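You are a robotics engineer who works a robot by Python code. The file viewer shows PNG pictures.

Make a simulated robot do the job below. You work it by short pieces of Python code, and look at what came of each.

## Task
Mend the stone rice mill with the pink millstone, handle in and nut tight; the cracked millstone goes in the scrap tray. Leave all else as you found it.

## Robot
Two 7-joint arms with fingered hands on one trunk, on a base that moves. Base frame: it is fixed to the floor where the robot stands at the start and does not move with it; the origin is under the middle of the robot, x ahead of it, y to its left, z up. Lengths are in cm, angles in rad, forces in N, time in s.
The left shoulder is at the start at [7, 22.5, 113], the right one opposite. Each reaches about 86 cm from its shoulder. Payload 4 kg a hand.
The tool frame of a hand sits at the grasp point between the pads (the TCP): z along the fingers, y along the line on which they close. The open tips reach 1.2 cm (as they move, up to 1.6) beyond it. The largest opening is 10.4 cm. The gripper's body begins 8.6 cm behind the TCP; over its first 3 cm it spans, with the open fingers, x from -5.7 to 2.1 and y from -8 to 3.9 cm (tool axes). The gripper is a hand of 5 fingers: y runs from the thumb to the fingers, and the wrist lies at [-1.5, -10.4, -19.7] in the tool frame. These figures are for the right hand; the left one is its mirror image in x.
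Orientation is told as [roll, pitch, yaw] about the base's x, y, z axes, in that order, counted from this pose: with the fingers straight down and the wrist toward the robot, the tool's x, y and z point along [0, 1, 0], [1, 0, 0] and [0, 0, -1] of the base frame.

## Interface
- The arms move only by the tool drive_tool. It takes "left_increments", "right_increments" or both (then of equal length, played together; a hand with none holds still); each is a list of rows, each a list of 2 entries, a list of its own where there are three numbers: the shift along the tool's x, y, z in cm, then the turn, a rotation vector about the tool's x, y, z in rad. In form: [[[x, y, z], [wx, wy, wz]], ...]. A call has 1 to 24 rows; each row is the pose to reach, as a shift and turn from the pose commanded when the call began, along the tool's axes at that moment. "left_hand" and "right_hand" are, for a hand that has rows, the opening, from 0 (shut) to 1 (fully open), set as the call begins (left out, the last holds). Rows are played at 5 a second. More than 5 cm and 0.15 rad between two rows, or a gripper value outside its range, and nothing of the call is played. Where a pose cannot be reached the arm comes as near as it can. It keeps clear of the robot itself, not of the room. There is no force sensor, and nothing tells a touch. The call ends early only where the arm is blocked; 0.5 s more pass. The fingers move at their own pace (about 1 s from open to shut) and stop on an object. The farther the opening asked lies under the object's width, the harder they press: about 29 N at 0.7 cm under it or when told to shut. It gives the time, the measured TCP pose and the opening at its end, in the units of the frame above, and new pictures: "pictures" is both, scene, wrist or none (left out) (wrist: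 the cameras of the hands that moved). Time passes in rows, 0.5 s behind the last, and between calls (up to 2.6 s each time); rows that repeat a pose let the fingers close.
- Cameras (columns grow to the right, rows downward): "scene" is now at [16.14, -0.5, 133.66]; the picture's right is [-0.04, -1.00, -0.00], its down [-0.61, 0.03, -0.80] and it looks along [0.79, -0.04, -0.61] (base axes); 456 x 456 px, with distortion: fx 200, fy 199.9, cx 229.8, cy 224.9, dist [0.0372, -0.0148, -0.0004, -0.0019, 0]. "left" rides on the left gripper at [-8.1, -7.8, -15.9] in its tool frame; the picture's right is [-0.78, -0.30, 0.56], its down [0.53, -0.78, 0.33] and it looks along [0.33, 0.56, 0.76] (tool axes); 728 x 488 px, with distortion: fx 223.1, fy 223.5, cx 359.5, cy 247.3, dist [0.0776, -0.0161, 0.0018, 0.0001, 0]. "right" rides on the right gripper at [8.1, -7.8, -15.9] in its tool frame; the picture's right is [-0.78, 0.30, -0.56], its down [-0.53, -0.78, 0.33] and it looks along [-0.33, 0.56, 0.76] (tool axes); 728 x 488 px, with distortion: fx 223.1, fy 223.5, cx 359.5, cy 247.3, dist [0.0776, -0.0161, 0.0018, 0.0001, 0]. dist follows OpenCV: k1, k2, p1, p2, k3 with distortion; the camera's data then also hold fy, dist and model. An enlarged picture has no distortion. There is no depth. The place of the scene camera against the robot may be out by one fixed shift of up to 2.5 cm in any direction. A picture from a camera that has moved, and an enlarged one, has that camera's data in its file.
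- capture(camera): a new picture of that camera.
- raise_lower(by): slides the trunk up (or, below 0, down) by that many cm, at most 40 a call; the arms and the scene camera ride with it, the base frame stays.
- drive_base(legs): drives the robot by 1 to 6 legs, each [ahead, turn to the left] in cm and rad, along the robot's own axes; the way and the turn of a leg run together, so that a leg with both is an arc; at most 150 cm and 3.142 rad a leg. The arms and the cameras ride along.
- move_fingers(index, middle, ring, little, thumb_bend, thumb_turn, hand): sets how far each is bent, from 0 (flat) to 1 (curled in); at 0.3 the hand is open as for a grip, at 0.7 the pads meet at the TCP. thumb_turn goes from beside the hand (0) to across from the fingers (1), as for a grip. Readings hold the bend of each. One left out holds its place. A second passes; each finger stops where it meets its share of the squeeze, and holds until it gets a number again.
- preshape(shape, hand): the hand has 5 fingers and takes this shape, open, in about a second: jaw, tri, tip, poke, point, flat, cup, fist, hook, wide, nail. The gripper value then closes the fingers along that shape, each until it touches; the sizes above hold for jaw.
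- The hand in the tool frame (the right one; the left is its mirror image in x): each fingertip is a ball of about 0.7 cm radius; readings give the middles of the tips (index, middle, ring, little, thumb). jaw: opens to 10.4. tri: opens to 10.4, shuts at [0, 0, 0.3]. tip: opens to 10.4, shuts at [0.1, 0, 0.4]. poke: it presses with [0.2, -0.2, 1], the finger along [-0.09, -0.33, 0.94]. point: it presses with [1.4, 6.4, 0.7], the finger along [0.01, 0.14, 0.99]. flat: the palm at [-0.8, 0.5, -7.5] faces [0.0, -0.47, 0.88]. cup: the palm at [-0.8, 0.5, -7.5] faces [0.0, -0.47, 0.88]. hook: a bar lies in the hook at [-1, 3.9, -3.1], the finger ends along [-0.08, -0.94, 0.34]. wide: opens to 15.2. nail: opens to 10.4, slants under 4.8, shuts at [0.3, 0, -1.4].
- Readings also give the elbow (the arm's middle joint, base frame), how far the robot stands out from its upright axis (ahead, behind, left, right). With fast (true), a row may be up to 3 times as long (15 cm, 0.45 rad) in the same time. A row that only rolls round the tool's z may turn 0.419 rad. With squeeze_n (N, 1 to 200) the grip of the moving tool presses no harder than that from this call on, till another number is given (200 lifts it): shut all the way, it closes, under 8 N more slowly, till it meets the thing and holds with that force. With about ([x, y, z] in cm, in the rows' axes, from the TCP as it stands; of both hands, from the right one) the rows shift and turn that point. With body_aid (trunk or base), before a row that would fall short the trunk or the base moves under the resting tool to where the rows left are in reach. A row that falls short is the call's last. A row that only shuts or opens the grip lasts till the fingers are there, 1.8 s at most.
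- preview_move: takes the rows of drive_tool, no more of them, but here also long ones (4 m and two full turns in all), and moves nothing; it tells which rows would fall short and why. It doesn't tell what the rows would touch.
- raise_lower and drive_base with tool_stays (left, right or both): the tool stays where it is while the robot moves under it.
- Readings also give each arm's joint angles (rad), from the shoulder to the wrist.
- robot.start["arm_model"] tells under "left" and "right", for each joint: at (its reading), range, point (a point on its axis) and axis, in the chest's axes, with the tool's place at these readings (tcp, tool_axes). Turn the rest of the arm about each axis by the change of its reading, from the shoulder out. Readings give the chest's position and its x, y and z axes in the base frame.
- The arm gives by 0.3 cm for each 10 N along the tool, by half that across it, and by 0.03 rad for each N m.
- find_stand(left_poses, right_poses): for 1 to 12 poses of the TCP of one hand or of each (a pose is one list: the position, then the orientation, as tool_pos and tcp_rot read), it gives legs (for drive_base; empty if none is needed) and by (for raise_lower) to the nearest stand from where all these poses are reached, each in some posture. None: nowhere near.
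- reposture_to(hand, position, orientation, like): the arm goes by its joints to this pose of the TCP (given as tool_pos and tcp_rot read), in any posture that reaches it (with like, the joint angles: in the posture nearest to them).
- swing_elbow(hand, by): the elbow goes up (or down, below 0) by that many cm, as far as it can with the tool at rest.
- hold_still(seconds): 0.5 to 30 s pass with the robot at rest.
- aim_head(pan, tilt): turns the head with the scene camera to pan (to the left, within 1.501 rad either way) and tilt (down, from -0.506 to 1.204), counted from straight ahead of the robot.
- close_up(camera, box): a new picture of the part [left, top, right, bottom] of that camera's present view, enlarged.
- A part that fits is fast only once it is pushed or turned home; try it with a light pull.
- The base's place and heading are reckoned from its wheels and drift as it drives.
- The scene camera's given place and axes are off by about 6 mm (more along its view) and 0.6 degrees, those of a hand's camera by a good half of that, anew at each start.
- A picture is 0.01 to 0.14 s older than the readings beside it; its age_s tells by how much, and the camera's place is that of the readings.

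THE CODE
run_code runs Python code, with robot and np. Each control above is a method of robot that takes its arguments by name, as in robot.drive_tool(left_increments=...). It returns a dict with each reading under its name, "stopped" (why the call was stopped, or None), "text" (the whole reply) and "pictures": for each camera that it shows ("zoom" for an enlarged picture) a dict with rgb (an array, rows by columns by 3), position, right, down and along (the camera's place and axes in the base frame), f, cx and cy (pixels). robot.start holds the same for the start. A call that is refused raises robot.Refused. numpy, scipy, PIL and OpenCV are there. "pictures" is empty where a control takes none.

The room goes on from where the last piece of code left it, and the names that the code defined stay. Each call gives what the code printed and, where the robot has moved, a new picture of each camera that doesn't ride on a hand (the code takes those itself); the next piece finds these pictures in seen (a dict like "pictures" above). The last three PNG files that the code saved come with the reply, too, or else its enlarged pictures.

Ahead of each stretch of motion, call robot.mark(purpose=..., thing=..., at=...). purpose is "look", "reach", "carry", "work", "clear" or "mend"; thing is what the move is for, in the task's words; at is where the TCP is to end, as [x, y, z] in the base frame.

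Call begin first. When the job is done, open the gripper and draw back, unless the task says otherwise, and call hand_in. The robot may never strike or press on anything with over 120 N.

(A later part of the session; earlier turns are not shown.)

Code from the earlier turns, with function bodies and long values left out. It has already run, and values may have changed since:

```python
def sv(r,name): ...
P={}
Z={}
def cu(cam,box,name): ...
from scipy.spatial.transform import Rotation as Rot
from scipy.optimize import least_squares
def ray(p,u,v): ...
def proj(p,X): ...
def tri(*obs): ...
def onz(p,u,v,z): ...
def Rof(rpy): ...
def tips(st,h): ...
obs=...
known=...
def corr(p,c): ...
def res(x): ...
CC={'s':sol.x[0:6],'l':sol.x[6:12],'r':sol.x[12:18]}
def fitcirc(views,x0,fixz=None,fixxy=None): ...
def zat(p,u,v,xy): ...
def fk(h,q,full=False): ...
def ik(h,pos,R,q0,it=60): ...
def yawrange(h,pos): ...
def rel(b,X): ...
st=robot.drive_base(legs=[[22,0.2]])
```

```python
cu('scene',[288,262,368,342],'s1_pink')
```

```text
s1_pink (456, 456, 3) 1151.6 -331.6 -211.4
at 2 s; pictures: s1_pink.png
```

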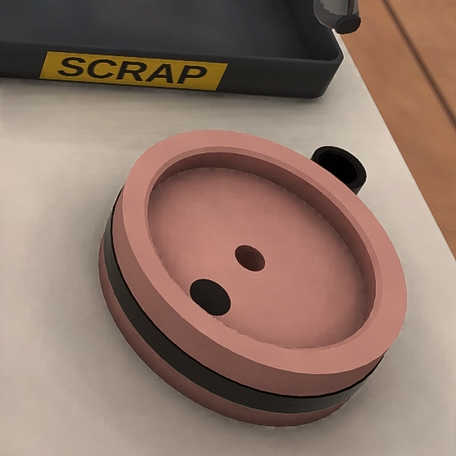

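```python
obs['phole']+=[('s1_pink',249.5,258),('r1_pink',326.5,307)]
obs['pfeed']=[('s1_pink',210,297),('r1_pink',254,329.5),('r_pink',273,240)]
obs['psock']+=[('s1_pink',339,165)]
obs['lTL']+=[('s1_pink',47,52),('r1_pink',348,37)]
obs['lBL']+=[('s1_pink',39.5,79),('r1_pink',336,48.5)]
obs['lTR']+=[('s1_pink',226,63),('r1_pink',476,131)]
obs['lBR']+=[('s1_pink',215.5,91),('r1_pink',459,136.5)]
obs['nut']=[('s_nut',138,223),('l_nut',345,248),('s1_mill',215,119.5),('l1_nut',390,235)]
obs['htop']=[('s_nut',345,87),('l_handle',270,93),('s1_mill',366.5,57),('r1_handle',207,122)]
obs['feed']=[('s_nut',54,302),('l_nut',286,437),('s1_mill',156,153.5),('l1_nut',203,311)]
obs['crackb']=[('s_nut',222,169),('l_nut',366,29),('s1_mill',273,66),('l1_nut',327,20),('r1_handle',349,88)]
obs['crackb2']=[('s_nut',218,188),('l_nut',387,70),('s1_mill',270,82),('l1_nut',355,58),('r1_handle',295,99)]
obs['crackf']=[('s_mill',220,269),('l_mill',374,313),('s1_mill',214,295)]
obs['ck1']=[('l_nut',403,160),('l1_nut',322,118),('s1_mill',253,108),('s_nut',198,234)]
obs['ck2']=[('l_nut',495,427),('l1_nut',450,377),('s1_mill',211,204),('s_nut',149,348)]
def shift0(p,o):
    q=dict(p);R=Rot.from_euler('z',o[2]).as_matrix();c=np.array([21,2,0.])
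    q['position']=R@(p['position']-c)+c+[o[0],o[1],o[3]]
    for k in('right','down','along'):q[k]=R@p[k]
    return q
def cam(n,x):
    C={'s':x[0:6],'l':x[6:12],'r':x[12:18]};p=corr(Z[n],C[n[0].lower()])
    return shift0(p,x[18:22]) if n[1]=='_' else p
names=list(obs)
X0=np.array([tri(*[(corr(Z[n],CC[n[0]]),u,v) for n,u,v in obs[k]])[0] for k in names])
def res(x):
    Xs=x[22:].reshape(-1,3);e=[];cs={n:cam(n,x) for n in Z if n[0].islower()}
    for k,X in zip(names,Xs):
        for n,u,v in obs[k]: e+=list((proj(cs[n],X)[0]-[u,v])/2)
    for n,u,v,X in known: e+=list((proj(corr(Z[n],x[:6]),X)[0]-[u,v])/5)
    e+=list(x[0:3]/1.5)+list(x[3:6]/0.008)+list(x[18:22]/[1,1,0.03,0.1])
    for i in (6,12): e+=list(x[i:i+3]/0.25)+list(x[i+3:i+6]/0.005)
    return np.array(e)
sol=least_squares(res,np.r_[CC['s'],CC['l'],CC['r'],np.zeros(4),X0.ravel()],loss='soft_l1')
print(sol.x[:18].reshape(3,6),sol.x[18:22],sol.cost,np.abs(sol.fun).max())
W={k:X for k,X in zip(names,sol.x[22:].reshape(-1,3))}
for k in W: print(k,W[k])
CC={'s':sol.x[0:6],'l':sol.x[6:12],'r':sol.x[12:18]};XB=sol.x.copy()
ZC={n:cam(n,XB) for n in Z if n[0].islower()}
```

```text
[[ 1.41   0.885  0.33  -0.001  0.003 -0.001]
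 [ 0.091 -0.152 -0.233 -0.004  0.004 -0.001]
 [ 0.097 -0.233  0.081  0.003  0.006  0.007]] [ 0.156 -0.003  0.008  0.03 ] 13.203462394956803 1.5393825368528553
phole [ 71.375 -19.248  81.78 ]
psock [ 76.835 -24.52   82.545]
lTL [ 83.085 -11.099  81.243]
lBL [ 83.037 -11.102  78.902]
lTR [ 83.775 -20.944  81.354]
lBR [ 83.851 -21.051  78.852]
nut [72.997 12.412 91.885]
htop [73.798  4.882 96.902]
feed [72.706 15.7   88.866]
crackb [78.886 10.326 90.233]
crackf [67.044 11.441 85.445]
pfeed [ 69.014 -16.951  81.798]
crackb2 [77.662 10.369 90.217]
ck1 [76.839 11.149 88.778]
ck2 [70.108 12.079 88.807]
at 2 s; pictures: none, as the robot has not moved
```

```python
from scipy.spatial.transform import Slerp
ST=st
def meas(h): return np.array(ST[h+'_tool_pos'],float),Rof(ST[h+'_tcp_rot'])
CMD={h:meas(h) for h in('left','right')}
def Ry(y): return Rof([0,0,y])
def path(h,wps,step=4.0,rstep=0.13,n=None,smooth=0.0,ease=True):
    """wps: list of (pos,R). returns list of absolute poses"""
    pts=[CMD[h]]+[(np.array(p,float),R) for p,R in wps]
    Ps=np.array([p for p,_ in pts]);Rs=Rot.from_matrix([R for _,R in pts])
    seg=[max(np.linalg.norm(Ps[i+1]-Ps[i])/step,(Rs[i].inv()*Rs[i+1]).magnitude()/rstep,1e-4) for i in range(len(pts)-1)]
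    s=np.r_[0,np.cumsum(seg)];L=s[-1]
    N=n or max(1,int(np.ceil(L+(1 if ease and L>2 else 0)-1e-6)))
    w=np.ones(N)
    if ease and N>3: w[0]=0.55;w[-1]=0.45
    u=np.clip(np.cumsum(w)/w.sum()*L,0,L);sl=Slerp(s,Rs)
    def at(t): return np.array([np.interp(t,s,Ps[:,k]) for k in range(3)])
    out=[]
    for t in u:
        d=min(smooth,t,L-t)
        p=np.mean([at(t+a*d) for a in np.linspace(-1,1,9)],0) if d>0 else at(t)
        out.append((p,sl(t).as_matrix()))
    return out
def rows(h,poses):
    p0,R0_=CMD[h]
    return [[(R0_.T@(p-p0)).tolist(),Rot.from_matrix(R0_.T@R).as_rotvec().tolist()] for p,R in poses]
def show(h):
    p,R=meas(h);pc,Rc=CMD[h]
    print(h,'pos',p,'rot',ST[h+'_tcp_rot'],'err',p-pc,Rot.from_matrix(R@Rc.T).as_rotvec(),'w',ST[h+'_grip_width'],'q',ST[h+'_joint angles'],'elbow',ST[h+'_elbow'])
def play(left=None,right=None,lg=None,rg=None,**kw):
    global ST
    a={};N=max(len(left or []),len(right or []))
    for h,ps,g in(('left',left,lg),('right',right,rg)):
        if ps:
            ps=ps+[ps[-1]]*(N-len(ps));a[h+'_increments']=rows(h,ps)
            if g is not None:a[h+'_hand']=g
    ST=robot.drive_tool(**a,**kw)
    print('t',ST['clock'],'rows',N,'stopped',ST['stopped'])
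    for h,ps in(('left',left),('right',right)):
        if ps: CMD[h]=ps[-1];show(h)
    extra=[l for l in ST['text'].split('\n') if not l.startswith(('left_','right_','clock','trunk travel','robot x','stands out','chest','head pan'))]
    if extra: print(extra)
    return ST
def prev(left=None,right=None):
    a={}
    for h,ps in(('left',left),('right',right)):
        if ps:a[h+'_increments']=rows(h,ps)
    print(robot.preview_move(**a)['text'])
yh=-0.34
Rh=Ry(yh)
hx=np.array([73.8,4.9,0])-Rh@[0.25,0,0]
ps=path('left',[([hx[0],hx[1],99.6],Rh)])
prev(left=ps)
prev(left=path('left',[([hx[0],hx[1],99.6],Rh),([hx[0],hx[1],94.3],Rh),([hx[0],hx[1],101],Rh)]))
```

```text
every row is in reach
left fingertips at the last pose, as now bent (base frame): [[78.9, 2.1, 99.5], [79.6, 3.6, 99.4], [80.2, 5.2, 99.8], [80.5, 6.7, 101.7], [68.1, 6.5, 99.6]]
every row is in reach
left fingertips at the last pose, as now bent (base frame): [[78.9, 2.1, 100.9], [79.6, 3.6, 100.8], [80.2, 5.2, 101.2], [80.5, 6.7, 103.1], [68.1, 6.5, 101.0]]
at 2 s; pictures: scene
```

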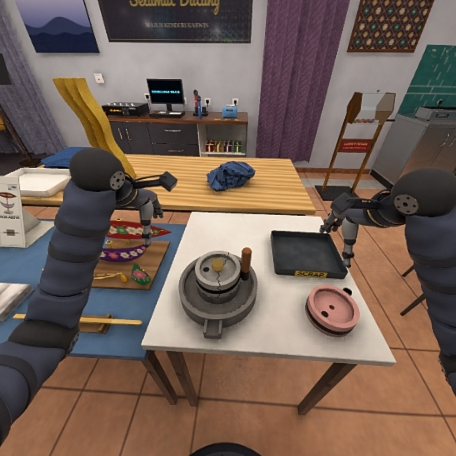

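```python
robot.mark(purpose='reach',thing='handle',at=[hx[0],hx[1],94.3])
play(left=ps,lg=0.55,pictures='wrist');sv(ST,'w')
print(tips(ST,'left'))
cu('left',[300,170,460,330],'l2_handle')
```

```text
t 4.1 rows 8 stopped None
left pos [73.48  4.75 99.55] rot [0.0, -0.005, -0.341] err [-0.237  0.086 -0.05 ] [-0.002 -0.005 -0.001] w 5.68 q [1.3, 0.161, -1.072, 1.761, 0.859, -1.623, 0.792] elbow [54.09, 35.51, 104.94]
["left joints allow a turn about the tool's z of: [2.269, -1.92]"]
left {'position': array([ 63.39,  -0.26, 115.43]), 'right': array([-0.537, -0.633, -0.558]), 'down': array([-0.552,  0.764, -0.335]), 'along': array([ 0.638,  0.129, -0.759]), 'f': 223.1, 'cx': 359.5, 'cy': 247.3, 'fy': 223.5, 'dist': array([ 0.078, -0.016,  0.002,  0.   ,  0.   ]), 'model': 'radial', 'age_s': 0.041} (488, 728, 3)
[[ 76.658   2.996  99.198]
 [ 77.169   4.555  99.098]
 [ 77.919   5.987  99.619]
 [ 78.489   7.461 100.809]
 [ 70.08    5.988  99.162]]
l2_handle (485, 728, 3) 685.0 302.7 235.0
at 4 s; pictures: scene, w_left.png, l2_handle.png
```

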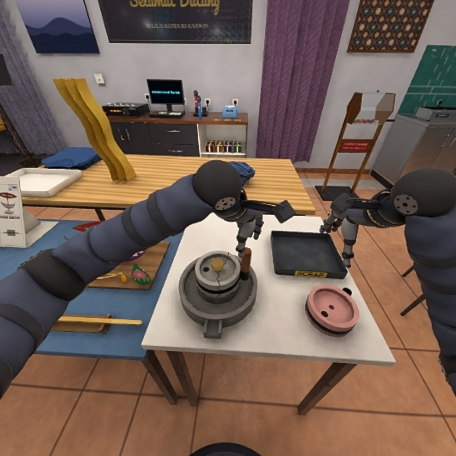

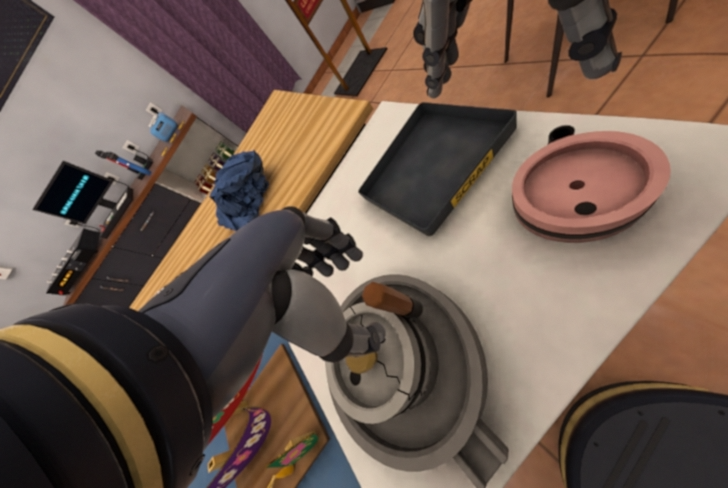

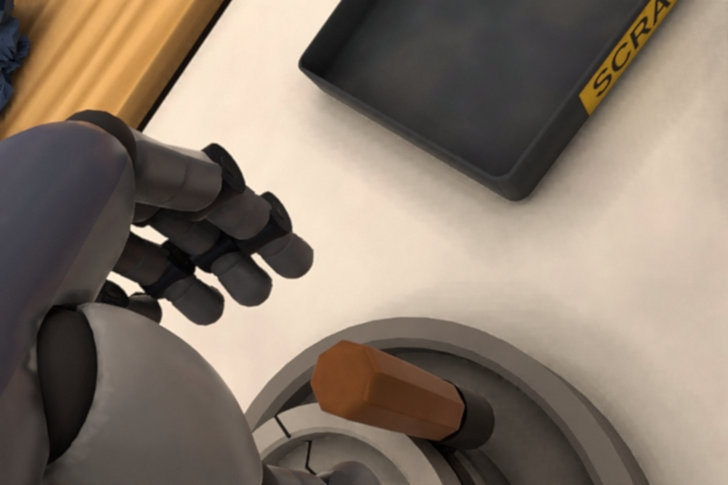

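```python
def C_(n): return corr(Z[n],CC[n[0]])
p=C_('l2_handle')
print(proj(p,W['htop']),proj(p,tips(ST,'left')[:3]),proj(Z['l2_handle'],tips(ST,'left')[:3]))
print(onz(p,342,379,96.9))
print(tri((p,342,379),(C_('r1_handle'),207,122),(C_('s1_mill'),366.5,57)))
print(ST['left_fingertips'])
```

```text
[[344.569 375.971]] [[293.175 256.144]
 [255.898 284.722]
 [207.297 299.578]] [[298.894 254.233]
 [261.162 283.272]
 [212.048 298.361]]
[73.798  5.011 96.9  ]
(array([73.803,  4.935, 96.879]), array([0.079, 0.023, 0.061]))
[[-0.59, 3.58, 0.37], [1.05, 3.54, 0.47], [2.65, 3.77, -0.05], [4.23, 3.82, -1.24], [0.03, -3.62, 0.37]]
at 4 s; pictures: none, as the robot has not moved
```

```python
def sync(h): CMD[h]=meas(h)
sync('left')
hx=np.array([73.8,4.95,0])-Rh@[0.25,0,0]
play(left=path('left',[([hx[0],hx[1],94.2],Rh)],step=2.2))
play(left=[CMD['left']],lg=0.0,pictures='wrist')
print(ST['left_fingertips'],ST['left_bend'])
GH=meas('left')
cu('left',[290,200,440,350],'l3_handle')
```

```text
t 5.2 rows 4 stopped None
left pos [73.55  4.51 94.43] rot [-0.005, 0.006, -0.342] err [-0.167 -0.204  0.23 ] [-0.003  0.007 -0.002] w 5.68 q [1.208, 0.182, -1.126, 1.763, 0.784, -1.546, 0.792] elbow [53.01, 35.58, 102.15]
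["left joints allow a turn about the tool's z of: [2.443, -2.094]"]
t 7.6 rows 1 stopped None
left pos [73.5   4.07 94.32] rot [-0.005, 0.004, -0.345] err [-0.217 -0.644  0.12 ] [-0.003  0.005 -0.005] w 1.13 q [1.206, 0.178, -1.129, 1.766, 0.78, -1.545, 0.796] elbow [52.88, 35.74, 102.16]
["left joints allow a turn about the tool's z of: [2.443, -2.094]"]
[[-0.36, 0.2, 0.11], [1.22, 1.81, 0.61], [2.88, 0.88, 0.07], [4.37, 0.76, -1.17], [-0.33, -0.65, -0.03]] [0.72, 0.61, 0.68, 0.7, 0.65, 1.0]
l3_handle (485, 728, 3) 732.6 346.3 154.5
at 8 s; pictures: scene, l3_handle.png
```

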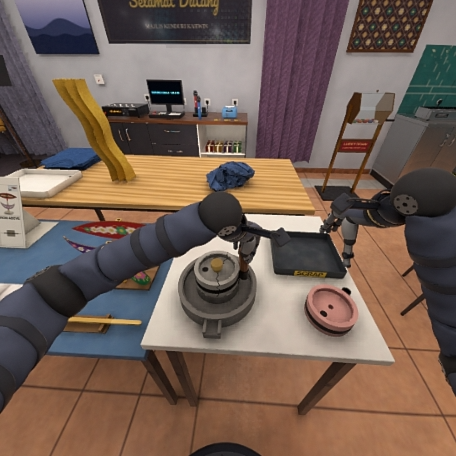

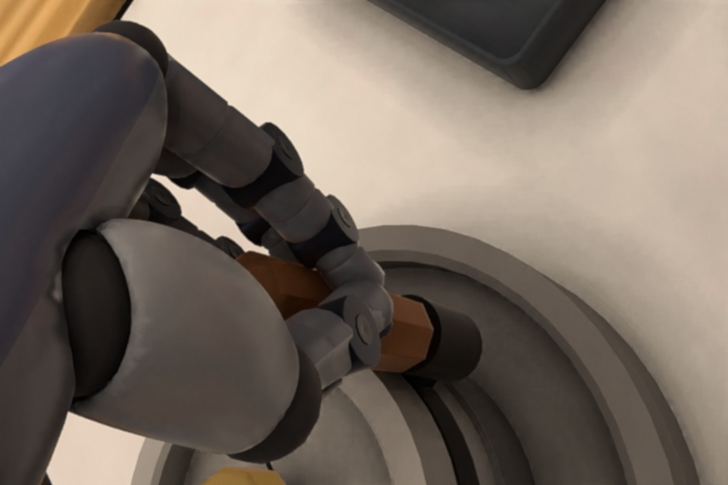

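```python
cu('right',[0,50,160,230],'r3_handle')
cu('scene',[205,222,285,302],'s3_handle')
print(tips(ST,'left'))
p,R=meas('left');print(R.T@(np.array([73.8,4.95,94])-p))
print(proj(C_('l3_handle'),[[73.8,4.95,96.9],[73.8,4.95,89.5],[73.8,4.95,86.2]]))
```

```text
r3_handle (485, 728, 3) 646.7 1015.1 533.3
s3_handle (456, 456, 3) 1142.0 141.4 16.9
[[73.566  3.663 94.211]
 [75.613  4.604 93.697]
 [75.302  6.482 94.232]
 [75.699  7.929 95.465]
 [72.777  3.979 94.354]]
[ 0.931 -0.014  0.315]
[[261.134 295.935]
 [408.75  337.908]
 [453.758 350.705]]
at 8 s; pictures: r3_handle.png, s3_handle.png
```

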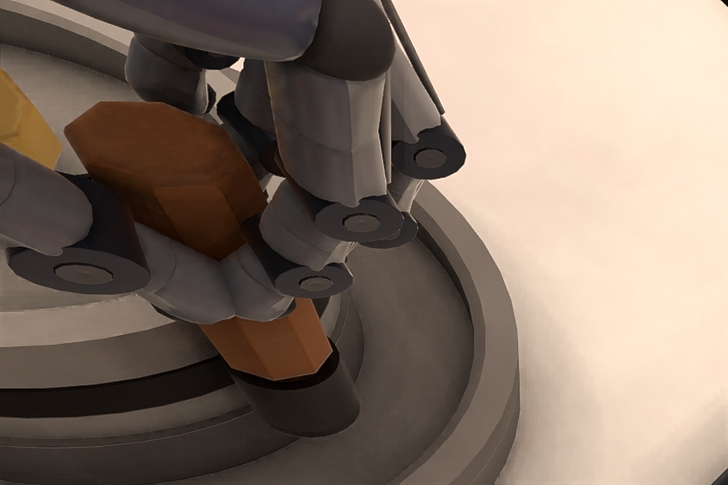

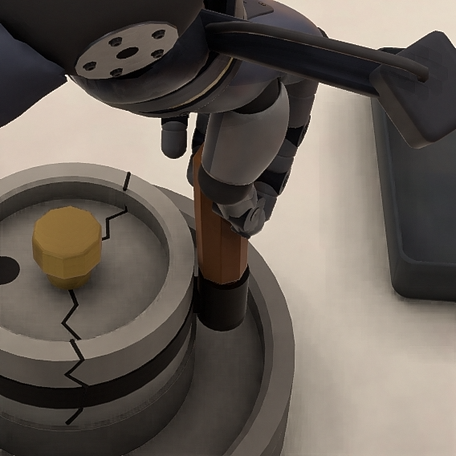

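```python
print(onz(C_('r3_handle'),277,381,89.5),onz(C_('r1_handle'),333,379,89.5))
print(onz(C_('r3_handle'),333,349,89.5),onz(C_('r1_handle'),402,342,89.5))
print(onz(C_('r3_handle'),65,130,96.9),onz(C_('r1_handle'),99,106,96.9))
print(onz(C_('s3_handle'),129,173,90.2),W['crackb'], onz(C_('s3_handle'),67,232,91.885),W['nut'])
p=C_('l3_handle');print(proj(p,tips(ST,'left')))
```

```text
[73.262  4.368 89.5  ] [73.146  4.1   89.5  ]
[74.967  4.561 89.5  ] [74.829  4.224 89.5  ]
[73.068  6.287 96.9  ] [72.889  5.599 96.9  ]
[79.037 10.418 90.2  ] [78.886 10.326 90.233] [73.066 12.376 91.885] [72.997 12.412 91.885]
[[359.561 284.392]
 [309.254 265.07 ]
 [262.704 317.154]
 [195.685 338.501]
 [365.863 312.678]]
at 8 s; pictures: none, as the robot has not moved
```

```python
robot.mark(purpose='mend',thing='handle',at=[73.8,4.9,94.2])
p0,R_=CMD['left']
pn=p0+R_@[0.38,0,0]
play(left=[(p0,R_),(p0,R_),(pn,R_)],lg=0.38)
print(ST['left_fingertips'])
cu('left',[290,200,440,350],'l4_handle')
cu('right',[0,50,160,230],'r4_handle')
cu('scene',[205,222,285,302],'s4_handle')
```

```text
t 9.3 rows 3 stopped None
left pos [73.84  5.01 94.52] rot [0.001, 0.005, -0.335] err [-0.003 -0.063  0.32 ] [0.003 0.004 0.005] w 4.09 q [1.211, 0.187, -1.124, 1.761, 0.784, -1.55, 0.789] elbow [52.7, 35.93, 102.16]
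["left joints allow a turn about the tool's z of: [2.443, -2.094]"]
[[-0.61, 2.75, 0.4], [1.11, 2.72, 0.47], [2.72, 2.69, -0.02], [4.28, 2.85, -1.18], [-0.01, -2.83, 0.31]]
l4_handle (485, 728, 3) 732.6 346.3 154.5
r4_handle (485, 728, 3) 646.7 1015.1 533.3
s4_handle (456, 456, 3) 1142.0 141.4 16.9
at 9 s; pictures: scene, l4_handle.png, r4_handle.png, s4_handle.png
```

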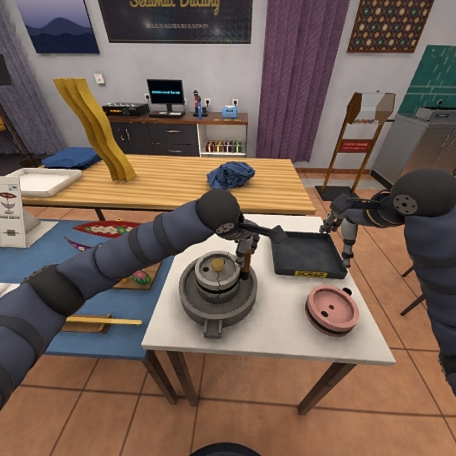

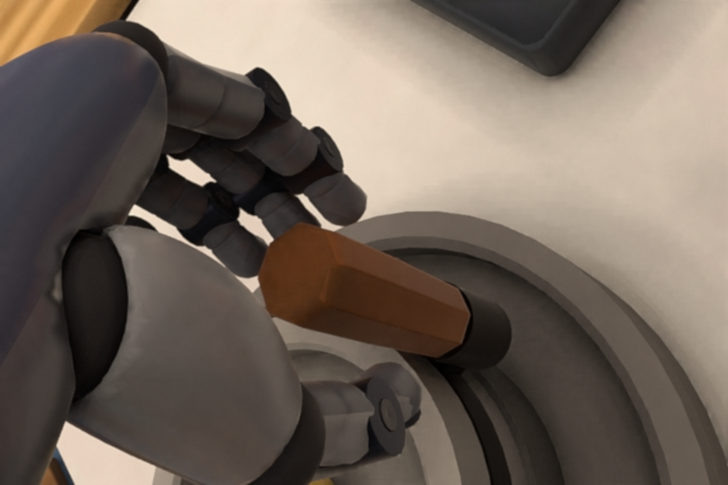

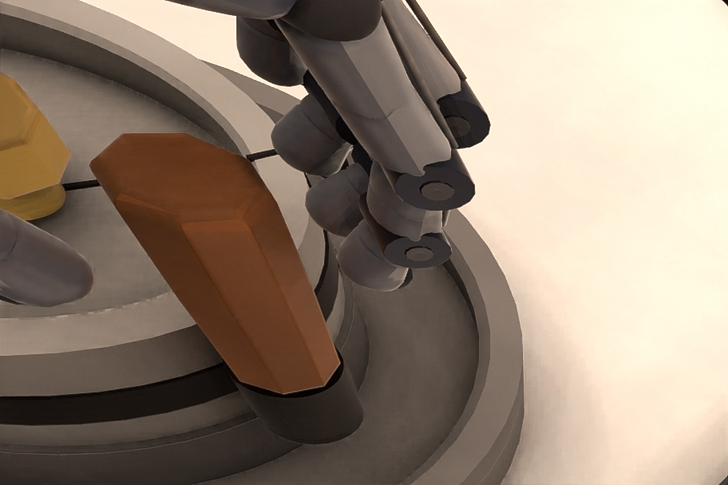

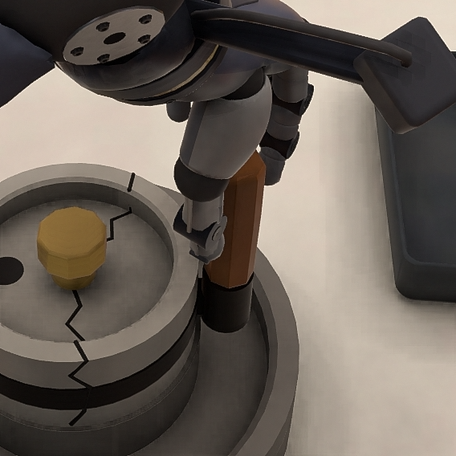

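```python
p,R=meas('left');L,Rr=C_('l4_handle'),C_('r4_handle')
T=lambda X:R.T@(X-p)
for n,a,b in[('top',(295,272),(177,177)),('index',(340,199),(370,260)),('thumb',(394,389),(57,270)),('ring',(240,252),(303,140))]:
    X,e=tri((L,*a),(Rr,*b));print(n,X,T(X),e)
print(T(onz(L,295,272,96.9)))
print('socket',fitcirc([(L,[(497,302),(511,325),(505,355),(480,370)]),(Rr,[(275,428),(310,443),(345,438),(363,418)])],[74,4.9,86,1.2]))
print(proj(L,tips(ST,'left')),proj(Rr,tips(ST,'left')))
```

```text
top [73.792  4.993 96.897] [-0.03  -0.051 -2.377] [0.001 0.001]
index [75.994  3.547 94.539] [-0.673  2.515 -0.033] [0.022 0.022]
thumb [71.404  5.995 93.918] [ 0.129 -2.621  0.615] [0.132 0.132]
ring [77.16   6.7   94.993] [ 2.688  2.577 -0.484] [0.015 0.015]
[-0.03  -0.052 -2.38 ]
socket (array([73.931,  5.054, 86.147,  1.231]), np.float64(0.14526349516255488))
[[343.572 197.692]
 [299.934 229.139]
 [249.276 252.906]
 [183.139 265.283]
 [389.831 392.629]] [[382.785 268.239]
 [349.184 216.343]
 [312.53  152.1  ]
 [277.636  64.508]
 [ 35.973 273.676]]
at 9 s; pictures: none, as the robot has not moved
```

```python
p0,R_=CMD['left']
play(left=[(p0+R_@[-0.1,0,0],R_)]*5,lg=0.0,squeeze_n=22)
print(ST['left_fingertips'],ST['left_bend'])
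cu('left',[290,200,440,350],'l5_handle')
cu('right',[0,50,160,230],'r5_handle')
```

```text
t 11.2 rows 5 stopped None
left pos [73.9   4.86 94.41] rot [0.001, 0.005, -0.335] err [ 0.09  -0.118  0.21 ] [0.003 0.004 0.005] w 1.98 q [1.21, 0.183, -1.126, 1.758, 0.782, -1.548, 0.789] elbow [53.23, 35.81, 102.51]
["left joints allow a turn about the tool's z of: [2.443, -2.094]"]
[[-0.62, 1.72, 0.36], [1.04, 1.8, 0.43], [2.83, 1.18, -0.01], [4.22, 1.43, -1.19], [-0.02, -1.65, 0.18]] [0.63, 0.62, 0.67, 0.67, 0.62, 1.0]
l5_handle (485, 728, 3) 732.6 346.3 154.5
r5_handle (485, 728, 3) 646.7 1015.1 533.3
at 11 s; pictures: scene, l5_handle.png, r5_handle.png
```

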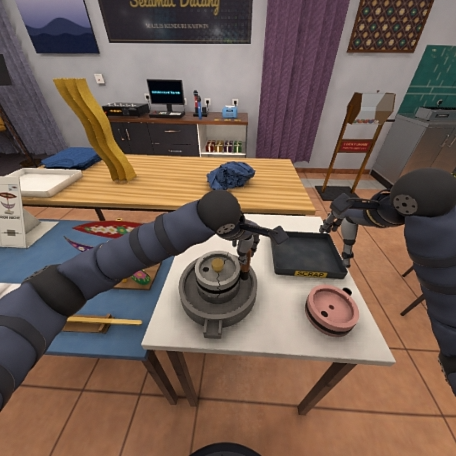

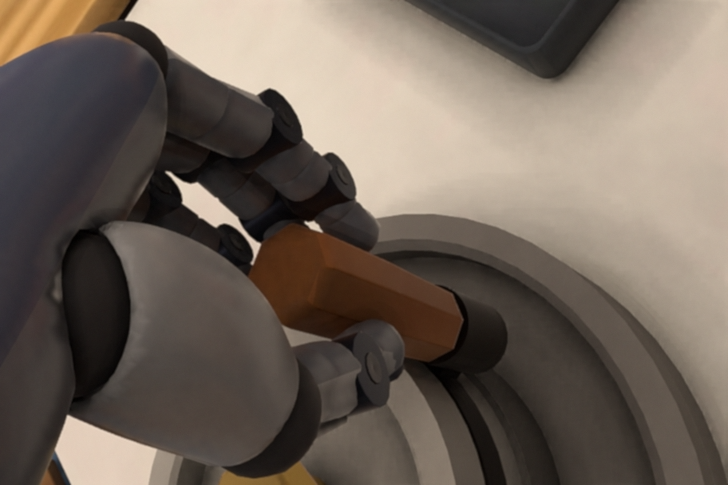

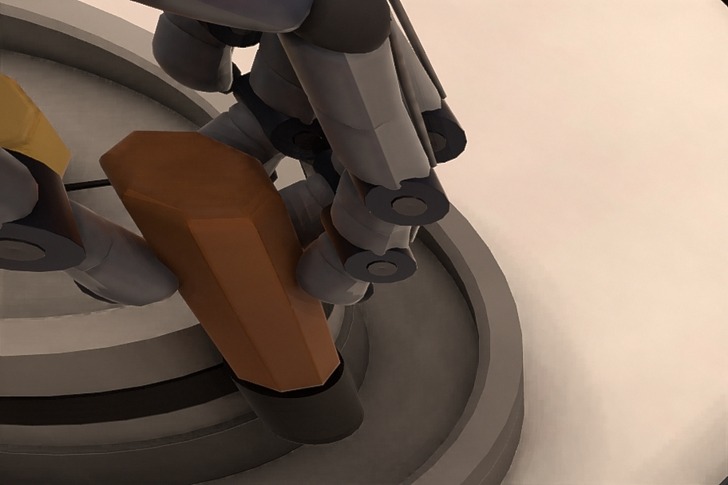

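```python
robot.mark(purpose='work',thing='handle',at=[73.85,4.9,99.4])
GH=meas('left');p0,R_=CMD['left']
play(left=[(p0+[0,0,d],R_) for d in (0.4,0.9,1.6,2.5,3.7,5.0)])
print(ST['left_fingertips'],ST['left_bend'])
cu('left',[290,200,440,350],'l6_handle')
cu('right',[0,0,200,230],'r6_handle')
```

```text
t 12.9 rows 6 stopped None
left pos [73.78  4.82 99.53] rot [0.001, 0.005, -0.335] err [-0.03  -0.158  0.33 ] [0.003 0.004 0.005] w 1.89 q [1.304, 0.161, -1.073, 1.744, 0.866, -1.621, 0.787] elbow [54.21, 35.68, 105.76]
["left joints allow a turn about the tool's z of: [2.269, -1.92]"]
[[-0.63, 1.62, 0.42], [1.22, 1.66, 0.4], [2.83, 1.18, -0.01], [4.22, 1.43, -1.19], [-0.13, -1.49, 0.13]] [0.63, 0.62, 0.67, 0.67, 0.63, 1.0]
l6_handle (485, 728, 3) 732.6 346.3 154.5
r6_handle (485, 728, 3) 506.2 794.6 522.9
at 13 s; pictures: scene, l6_handle.png, r6_handle.png
```

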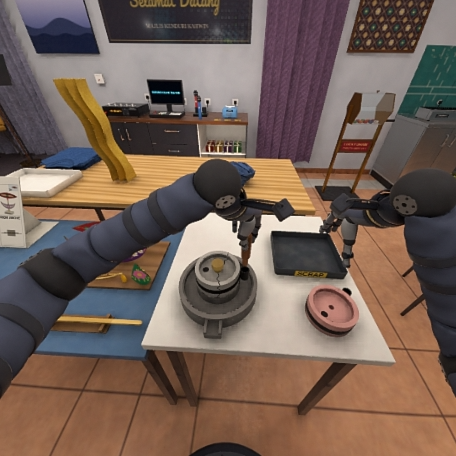

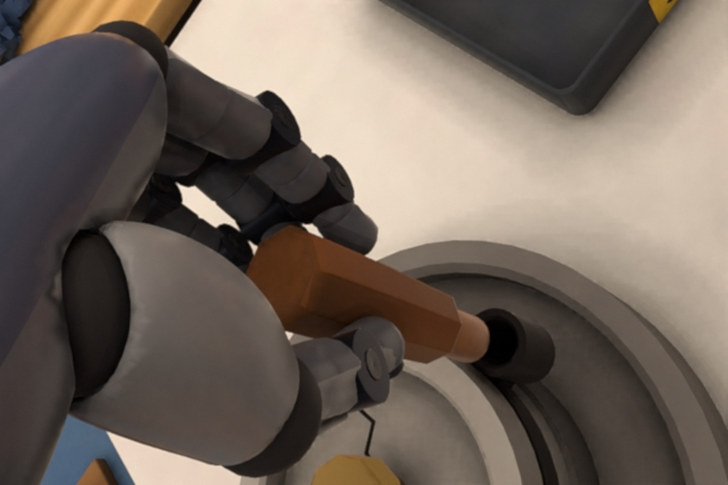

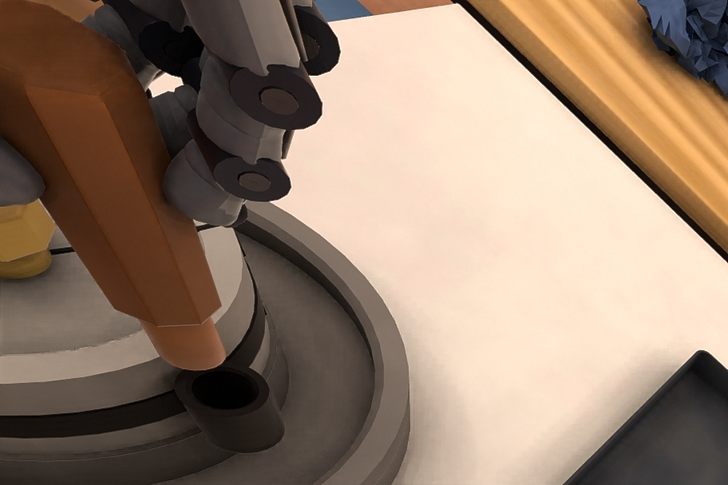

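```python
p,R=meas('left');L,Rr=C_('l6_handle'),C_('r6_handle');T=lambda X:R.T@(X-p)
x,e=fitcirc([(L,[(476,316),(487,328),(489,345),(478,359),(462,362)]),(Rr,[(162,358),(180,368),(205,369),(224,360)])],[73.8,4.9,92,0.85]);print('peg end',x,T(x[:3]),e)
x,e=fitcirc([(L,[(497,309),(516,320),(524,342),(516,362),(497,371)]),(Rr,[(175,385),(190,402),(225,414),(258,410),(269,394),(255,374)])],[73.8,4.9,89.5,1.25]);print('sock top',x,e)
NUT=np.array([73.0,12.4,91.9])
def yawposes(pos,y0,y1,d=0.13,dz=0):
    n=int(np.ceil(abs(y1-y0)/d));return [(np.array(pos,float)+[0,0,dz*(i+1)/n],Ry(y0+(y1-y0)*(i+1)/n)) for i in range(n)]
sync('right')
for y0,y1 in[(-0.6,2.5),(-1.2,3.2)]:
    ps=[([73,-5,99],Ry(0.1)),([73,12.4,96],Ry(y0)),([73,12.4,91.4],Ry(y0))]+yawposes([73,12.4,91.4],y0,y1,0.3)
    ps=[(np.array(a,float),b) for a,b in ps]
    prev(right=ps)
q=np.array(ST['right_joint angles']);b=(21.42,2.14,0.204)
for y in list(np.arange(0.2,-1.3,-0.2))+list(np.arange(-1.2,3.4,0.3)):
    q,e=ik('right',rel(b,[73,12.4,91.4]),Ry(y-b[2]),q,100);print(round(y,1),q,round(e,2),fk('right',q,True)[2][3])
```

```text
peg end [73.567  4.991 92.158  0.823] [ 0.084 -0.22   7.373] 0.13560756505100902
sock top [73.865  4.918 89.512  1.18 ] 0.14327774550557115
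right hand would fall short: row 2, 3, 4, 5, 6, 7, 8, 9, 10, 11, 12, 13, 14 (row 2: the arm would meet the other arm; short by 10.6 cm and 0.419 rad; the last pose is in reach with the trunk moved by -5.0 cm; with body_aid the robot looks for a place from which the rows are in reach)
right fingertips at the last pose, as now bent (base frame): [[67.9, 15.3, 91.2], [68.9, 16.7, 91.1], [69.9, 18.1, 91.5], [70.9, 19.2, 93.4], [77.7, 8.8, 91.3]]
right hand would fall short: row 2, 3, 4, 5, 6, 7, 8, 9, 10, 11, 12, 13, 14, 15, 16, 17, 18 (row 2: the arm would meet the other arm; short by 12.1 cm and 0.89 rad; another posture of the arm reaches the last pose; with body_aid the robot looks for a place from which the rows are in reach)
right fingertips at the last pose, as now bent (base frame): [[67.2, 11.4, 91.2], [67.0, 13.1, 91.1], [66.9, 14.8, 91.5], [67.0, 16.3, 93.4], [78.8, 12.7, 91.3]]
0.2 [ 0.871  0.132 -0.851  1.889  0.271 -1.931  0.931] 0.02 [ 33.015 -25.33  -20.168]
0.0 [ 1.078  0.206 -1.093  1.846  0.455 -1.959  1.334] 0.0 [ 36.194 -27.499 -14.636]
-0.2 [ 1.298  0.221 -1.335  1.786  0.685 -1.951  1.709] 0.0 [ 38.528 -27.841  -8.307]
-0.4 [ 1.424  0.18  -1.469  1.71   0.848 -1.969  1.971] 0.0 [ 39.482 -26.451  -4.571]
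-0.6 [ 1.528  0.127 -1.581  1.622  1.018 -1.971  2.198] 0.0 [ 39.937 -24.69   -1.428]
-0.8 [ 1.599  0.071 -1.663  1.524  1.175 -1.974  2.385] 0.0 [ 40.032 -22.829   0.752]
-1.0 [ 1.649  0.016 -1.73   1.419  1.325 -1.976  2.546] 0.0 [ 39.931 -21.046   2.295]
-1.2 [ 1.685 -0.034 -1.789  1.309  1.47  -1.976  2.687] 0.0 [ 39.728 -19.414   3.355]
-1.2 [ 1.685 -0.034 -1.789  1.309  1.47  -1.976  2.687] 0.0 [ 39.728 -19.414   3.355]
-0.9 [ 1.721  0.025 -1.813  1.472  1.368 -1.876  2.496] 0.0 [ 39.719 -21.378   4.481]
-0.6 [ 1.752  0.096 -1.836  1.622  1.263 -1.754  2.301] 0.0 [ 39.565 -23.735   5.464]
-0.3 [ 1.777  0.179 -1.855  1.75   1.16  -1.607  2.095] 0.01 [ 39.218 -26.465   6.177]
0.0 [ 1.791  0.271 -1.871  1.846  1.073 -1.435  1.866] 0.01 [ 38.637 -29.463   6.514]
0.3 [ 1.797  0.364 -1.883  1.902  1.024 -1.237  1.604] 0.01 [ 37.829 -32.469   6.476]
0.6 [ 1.797  0.447 -1.893  1.912  1.049 -1.022  1.288] 0.03 [ 36.917 -35.049   6.268]
0.9 [ 1.803  0.502 -1.912  1.875  1.197 -0.813  0.884] 0.0 [ 36.168 -36.722   6.221]
1.2 [ 1.796  0.525 -1.917  1.794  1.504 -0.681  0.341] 0.0 [ 35.884 -37.409   5.933]
1.5 [ 1.717  0.529 -1.827  1.678  1.832 -0.745 -0.251] 0.01 [ 36.212 -37.462   3.807]
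1.8 [ 1.627  0.492 -1.711  1.537  2.033 -0.931 -0.715] 0.0 [ 36.971 -36.333   1.421]
2.1 [ 1.575  0.417 -1.638  1.378  2.146 -1.151 -1.075] 0.0 [ 37.966 -34.02    0.01 ]
2.4 [ 1.553  0.318 -1.605  1.211  2.202 -1.376 -1.379] 0.02 [ 38.951 -30.89   -0.602]
2.7 [ 1.549  0.205 -1.599  1.046  2.212 -1.59  -1.661] 0.01 [ 39.688 -27.253  -0.736]
3.0 [ 1.555  0.091 -1.614  0.896  2.183 -1.782 -1.939] 0.01 [ 40.021 -23.483  -0.589]
3.3 [ 1.566 -0.013 -1.645  0.781  2.12  -1.936 -2.222] 0.01 [ 39.95  -20.047  -0.302]
at 13 s; pictures: scene
```

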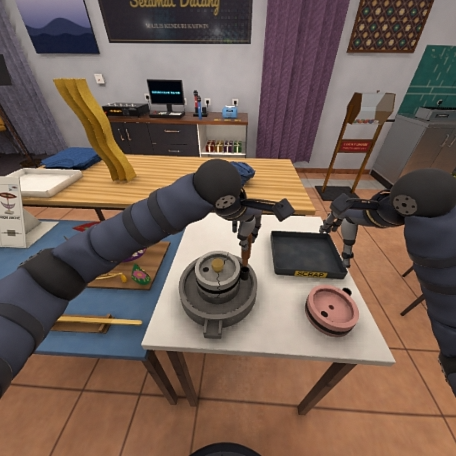

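```python
PEG=np.array([0.084,-0.22,7.37])
Y0,Y1=-0.55,2.75
pl=path('left',[([73.8,6.5,103],Rh),([72,36,103],Ry(-0.9))],step=4.4,smooth=0.8)
def nutpose(y,z,c=None):
    c=NUT if c is None else c
    R=Ry(y);return (np.array([c[0],c[1],z])-R@[-0.12,0,0],R)
pr=path('right',[([75,0,99],Ry(-0.3)),nutpose(Y0,95.5)],step=3.0,smooth=1.5)
print(len(pl),len(pr))
N=max(len(pl),len(pr));pl2=pl+[pl[-1]]*(N-len(pl))
ex=[nutpose(Y0,91.5)]+[nutpose(y,91.5) for y in np.linspace(Y0,Y1,10)[1:]]
prev(left=pl2+[pl[-1]]*len(ex),right=pr+[pr[-1]]*(N-len(pr))+ex)
```

```text
9 11
every row is in reach
left fingertips at the last pose, as now bent (base frame): [[72.7, 34.2, 102.9], [74.1, 35.2, 102.9], [75.1, 36.6, 103.3], [76.4, 37.4, 104.5], [71.1, 36.9, 103.1]]
right fingertips at the last pose, as now bent (base frame): [[67.3, 13.9, 91.3], [67.9, 15.5, 91.2], [68.5, 17.0, 91.6], [69.3, 18.3, 93.5], [78.3, 9.9, 91.4]]
at 13 s; pictures: scene
```

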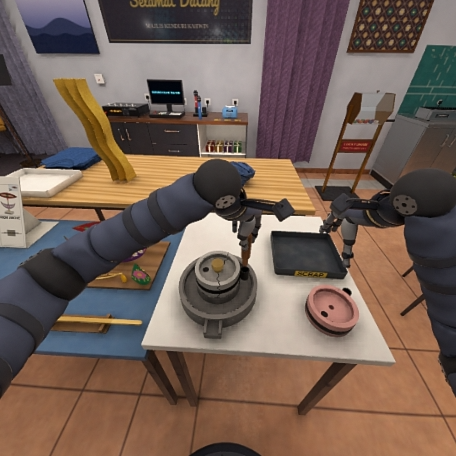

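```python
Y0,Y1=-0.865,2.905
pr=path('right',[([75,0,99],Ry(-0.4)),nutpose(Y0,95.5)],step=3.0,smooth=1.5)
N=max(len(pl),len(pr));pl2=pl+[pl[-1]]*(N-len(pl));print(N)
ex=[nutpose(Y0,91.5)]+[nutpose(y,91.5) for y in np.linspace(Y0,Y1,8)[1:]]+[nutpose(y,91.5) for y in np.linspace(Y1,Y0,5)[1:]]
prev(left=pl2+[pl[-1]]*len(ex),right=pr+[pr[-1]]*(N-len(pr))+ex)
```

```text
11
every row is in reach
left fingertips at the last pose, as now bent (base frame): [[72.7, 34.2, 102.9], [74.1, 35.2, 102.9], [75.1, 36.6, 103.3], [76.4, 37.4, 104.5], [71.1, 36.9, 103.1]]
right fingertips at the last pose, as now bent (base frame): [[77.2, 8.4, 91.3], [76.0, 7.2, 91.2], [74.7, 6.1, 91.6], [73.4, 5.3, 93.5], [69.2, 16.9, 91.4]]
at 13 s; pictures: scene
```

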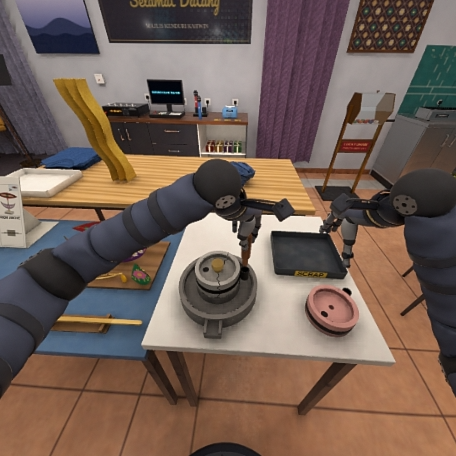

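```python
robot.mark(purpose='reach',thing='nut',at=[73,12.4,91.5])
play(left=pl,right=pr,rg=0.5,pictures='wrist');sv(ST,'w')
cu('right',[290,200,440,350],'r7_nut')
```

```text
t 15.6 rows 11 stopped None
left pos [ 71.9   35.81 103.13] rot [0.0, 0.007, -0.899] err [-0.1  -0.19  0.13] [0.005 0.004 0.001] w 1.96 q [1.21, 0.787, -0.681, 1.569, 1.573, -1.604, -0.433] elbow [41.66, 52.3, 106.09]
right pos [73.2  12.27 95.35] rot [0.002, -0.002, -0.864] err [ 0.109 -0.208 -0.15 ] [-0.    -0.003  0.001] w 5.11 q [1.744, 0.052, -1.716, 1.491, 1.344, -1.958, 2.426] elbow [64.62, -11.96, 118.43]
["left joints allow a turn about the tool's z of: [1.92, -3.665]", "right joints allow a turn about the tool's z of: [0.873, -4.887]"]
right {'position': array([ 74.37,  23.53, 111.17]), 'right': array([-0.398, -0.73 ,  0.556]), 'down': array([-0.911,  0.243, -0.333]), 'along': array([ 0.108, -0.639, -0.761]), 'f': 223.1, 'cx': 359.5, 'cy': 247.3, 'fy': 223.5, 'dist': array([ 0.078, -0.016,  0.002,  0.   ,  0.   ]), 'model': 'radial', 'age_s': 0.024} (488, 728, 3)
left {'position': array([ 60.63,  36.75, 119.1 ]), 'right': array([-0.794, -0.249, -0.555]), 'down': array([-0.067,  0.942, -0.329]), 'along': array([ 0.605, -0.224, -0.764]), 'f': 223.1, 'cx': 359.5, 'cy': 247.3, 'fy': 223.5, 'dist': array([ 0.078, -0.016,  0.002,  0.   ,  0.   ]), 'model': 'radial', 'age_s': 0.037} (488, 728, 3)
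r7_nut (485, 728, 3) 732.6 346.3 154.5
at 16 s; pictures: scene, w_right.png, w_left.png, r7_nut.png
```

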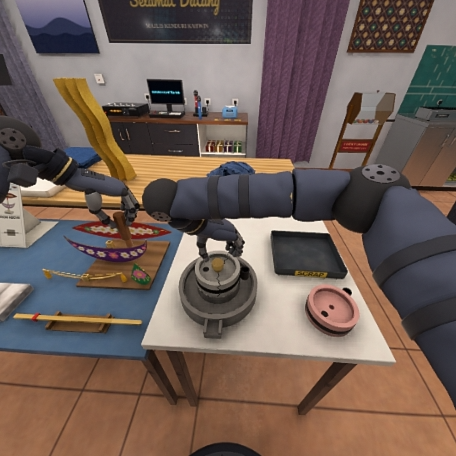

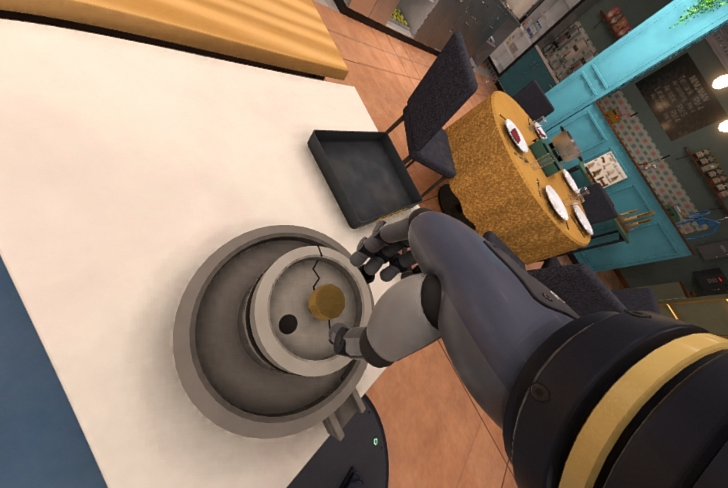

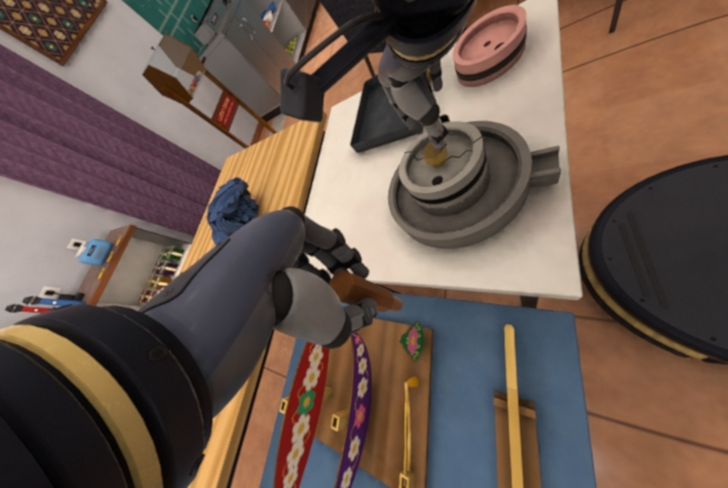

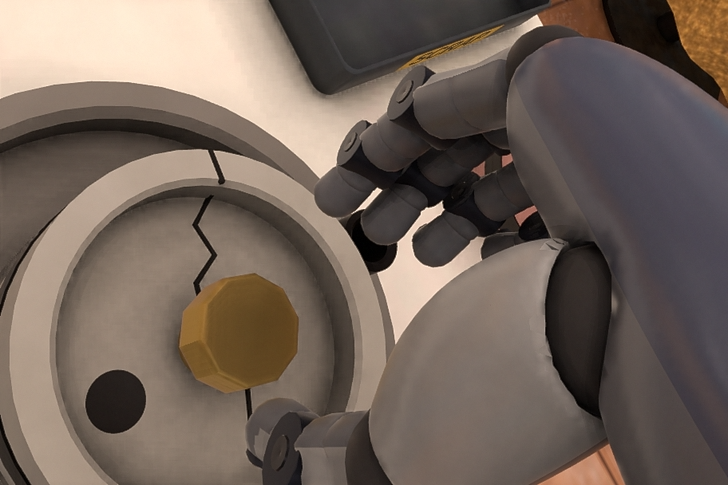

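```python
p=C_('r7_nut')
V=np.array([onz(p,u,v,91.87) for u,v in [(256,273),(283,288),(298,318),(296,353),(278,379),(249,388),(222,374),(205,343),(206,308),(226,281)]])
c=V.mean(0);print(c,[ (round(np.hypot(*(v-c)[:2]),2),round(np.degrees(np.arctan2(v[1]-c[1],v[0]-c[0])))) for v in V])
print(proj(p,tips(ST,'right')))
cu('scene',[190,235,250,295],'s7_nut')
cu('left',[400,120,480,190],'l7_nut')
```

```text
[73.35  12.857 91.87 ] [(np.float64(1.68), -29), (np.float64(1.66), -64), (np.float64(1.59), -100), (np.float64(1.56), -139), (np.float64(1.59), -175), (np.float64(1.63), 150), (np.float64(1.58), 117), (np.float64(1.54), 80), (np.float64(1.57), 44), (np.float64(1.61), 7)]
[[344.419 193.962]
 [391.129 223.094]
 [439.685 245.829]
 [505.053 254.435]
 [287.423 432.271]]
s7_nut (456, 456, 3) 1522.7 302.0 -76.4
l7_nut (485, 728, 3) 1583.9 -194.2 882.8
at 16 s; pictures: s7_nut.png, l7_nut.png
```

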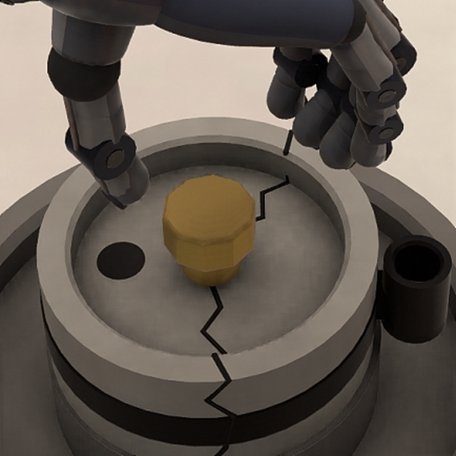

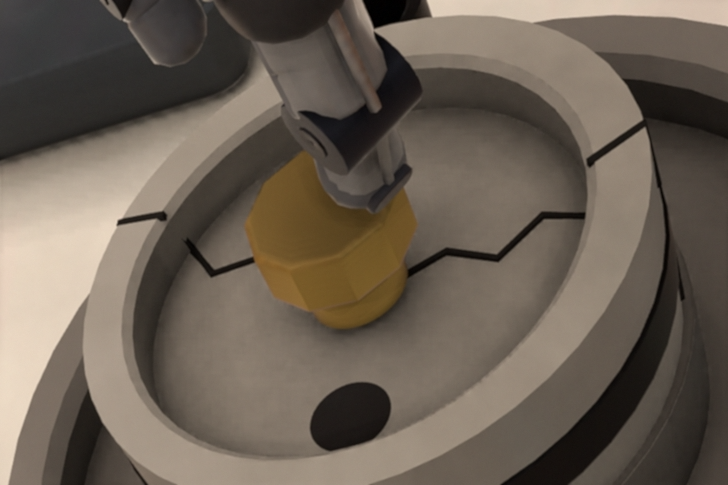

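```python
obs['feed']+=[('r7_nut',115.5,401),('s7_nut',120.5,260),('l7_nut',351,417)]
obs['nut']+=[('r7_nut',252,330),('s7_nut',209,209)]
obs['crackb']+=[('r7_nut',212,151),('l7_nut',118,222)]
obs['crackb2']+=[('r7_nut',222,182),('l7_nut',164,216),('s7_nut',286,153)]
obs['ck1']+=[('r7_nut',195,225),('l7_nut',213,273),('s7_nut',262,193)]
obs['ck2']+=[('s7_nut',204,333),('l7_nut',543,215)]
obs['htop']+=[('l2_handle',342,379)]
tr7=tips(ST,'right')
known2=[('r7_nut',341,193,tr7[0]),('r7_nut',387,221,tr7[1]),('r7_nut',437,243,tr7[2]),('s7_nut',369,148,tr7[0]),('s7_nut',128,187,tr7[4]),('l7_nut',170,35,tr7[0])]
for n,u,v,X in known2: print(n,u,v,proj(C_(n),X))
grp=lambda n:n.split('_')[0]
groups=sorted({grp(n) for k in obs for n,_,_ in obs[k]})
names=list(obs);G={g:i for i,g in enumerate(groups)};ng=len(groups)
def wshift(p,d):
    q=dict(p);R=Rot.from_rotvec(d[3:]).as_matrix();q['position']=p['position']+d[:3]
    for k in('right','down','along'):q[k]=R@p[k]
    return q
def cam2(n,x): return wshift(cam(n,x),x[22+6*G[grp(n)]:28+6*G[grp(n)]])
used={n for k in obs for n,_,_ in obs[k]}
def res(x):
    Xs=x[22+6*ng:].reshape(-1,3);e=[];cs={n:cam2(n,x) for n in used}
    for k,X in zip(names,Xs):
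        for n,u,v in obs[k]: e+=list((proj(cs[n],X)[0]-[u,v])/1.5)
    for n,u,v,X in known: e+=list((proj(corr(Z[n],x[:6]),X)[0]-[u,v])/6)
    for n,u,v,X in known2: e+=list((proj(cam(n,x),X)[0]-[u,v])/(3 if n[0]=='r' else 8))
    e+=list(x[0:3]/1.5)+list(x[3:6]/0.008)+list(x[18:22]/[1,1,0.03,0.1])
    for i in (6,12): e+=list(x[i:i+3]/0.25)+list(x[i+3:i+6]/0.005)
    e+=list((x[22:22+6*ng].reshape(-1,6)/[.1,.1,.1,.002,.002,.002]).ravel())
    return np.array(e)
sol=least_squares(res,np.r_[XB[:22],np.zeros(6*ng),np.array([W[k] for k in names]).ravel()],loss='soft_l1',x_scale='jac')
print(sol.x[:18].reshape(3,6),sol.x[18:22],sol.cost,np.abs(sol.fun).max())
for g in groups: print(g,sol.x[22+6*G[g]:28+6*G[g]])
W2={k:X for k,X in zip(names,sol.x[22+6*ng:].reshape(-1,3))}
for k in W2: print(k,W2[k])
```

```text
r7_nut 341 193 [[344.419 193.962]]
r7_nut 387 221 [[391.129 223.094]]
r7_nut 437 243 [[439.685 245.829]]
s7_nut 369 148 [[283.372  99.265]]
s7_nut 128 187 [[123.579 181.868]]
l7_nut 170 35 [[168.023  34.525]]
[[ 1.084  0.592  0.348 -0.005  0.007 -0.001]
 [-0.002 -0.212 -0.016 -0.003  0.004  0.002]
 [ 0.235 -0.199  0.218  0.002  0.005  0.007]] [-0.017  0.017  0.008  0.048] 91.0201207745237 26.973644703178895
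l [-0.028  0.018  0.057 -0.     0.     0.   ]
l1 [ 0.03   0.052  0.096  0.    -0.     0.001]
l2 [-0.039 -0.073 -0.041 -0.001  0.    -0.   ]
l7 [ 0.036 -0.002 -0.12   0.001 -0.    -0.001]
r [ 0.    -0.031  0.009 -0.     0.    -0.   ]
r1 [ 0.058  0.061 -0.007  0.001 -0.001 -0.   ]
r7 [-0.018 -0.044  0.029 -0.001  0.     0.   ]
s [ 0.028  0.012 -0.015  0.    -0.     0.   ]
s1 [-0.044  0.002  0.008 -0.     0.     0.001]
s7 [-0.019  0.001 -0.029 -0.     0.001 -0.   ]
phole [ 71.557 -19.412  81.343]
psock [ 77.058 -24.749  82.13 ]
lTL [ 83.4   -11.193  80.782]
lBL [ 83.347 -11.196  78.415]
lTR [ 84.078 -21.149  80.896]
lBR [ 84.158 -21.263  78.357]
nut [73.22  12.574 91.626]
htop [74.041  4.985 96.661]
feed [72.932 15.912 88.566]
crackb [79.164 10.467 89.942]
crackf [67.115 11.596 85.269]
pfeed [ 69.181 -17.1    81.347]
crackb2 [77.955 10.527 89.908]
ck1 [77.094 11.309 88.483]
ck2 [70.243 12.236 88.583]
at 16 s; pictures: none, as the robot has not moved
```

```python
known2[3]=('s7_nut',286,101,tr7[0])
sol=least_squares(res,sol.x,loss='soft_l1',x_scale='jac')
print(sol.x[:18].reshape(3,6),sol.x[18:22],sol.cost,np.abs(sol.fun).max())
W={k:X for k,X in zip(names,sol.x[22+6*ng:].reshape(-1,3))}
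for k in W: print(k,W[k])
XB=sol.x.copy();CC={'s':XB[0:6],'l':XB[6:12],'r':XB[12:18]}
p=C_('r7_nut');print(onz(p,252,330,W['nut'][2]))
```

```text
[[ 1.135  0.617  0.351 -0.005  0.007 -0.001]
 [ 0.017 -0.216 -0.011 -0.003  0.004  0.002]
 [ 0.234 -0.193  0.242  0.002  0.005  0.007]] [-0.014 -0.005  0.008  0.047] 76.5191301317686 27.01873692444637
phole [ 71.567 -19.433  81.326]
psock [ 77.07  -24.766  82.114]
lTL [ 83.408 -11.209  80.762]
lBL [ 83.355 -11.211  78.394]
lTR [ 84.088 -21.162  80.879]
lBR [ 84.169 -21.277  78.339]
nut [73.22  12.555 91.599]
htop [74.042  4.965 96.64 ]
feed [72.931 15.894 88.538]
crackb [79.165 10.45  89.917]
crackf [67.115 11.573 85.239]
pfeed [ 69.191 -17.122  81.329]
crackb2 [77.956 10.51  89.882]
ck1 [77.094 11.291 88.457]
ck2 [70.242 12.214 88.556]
[73.25  12.61  91.599]
at 16 s; pictures: none, as the robot has not moved
```

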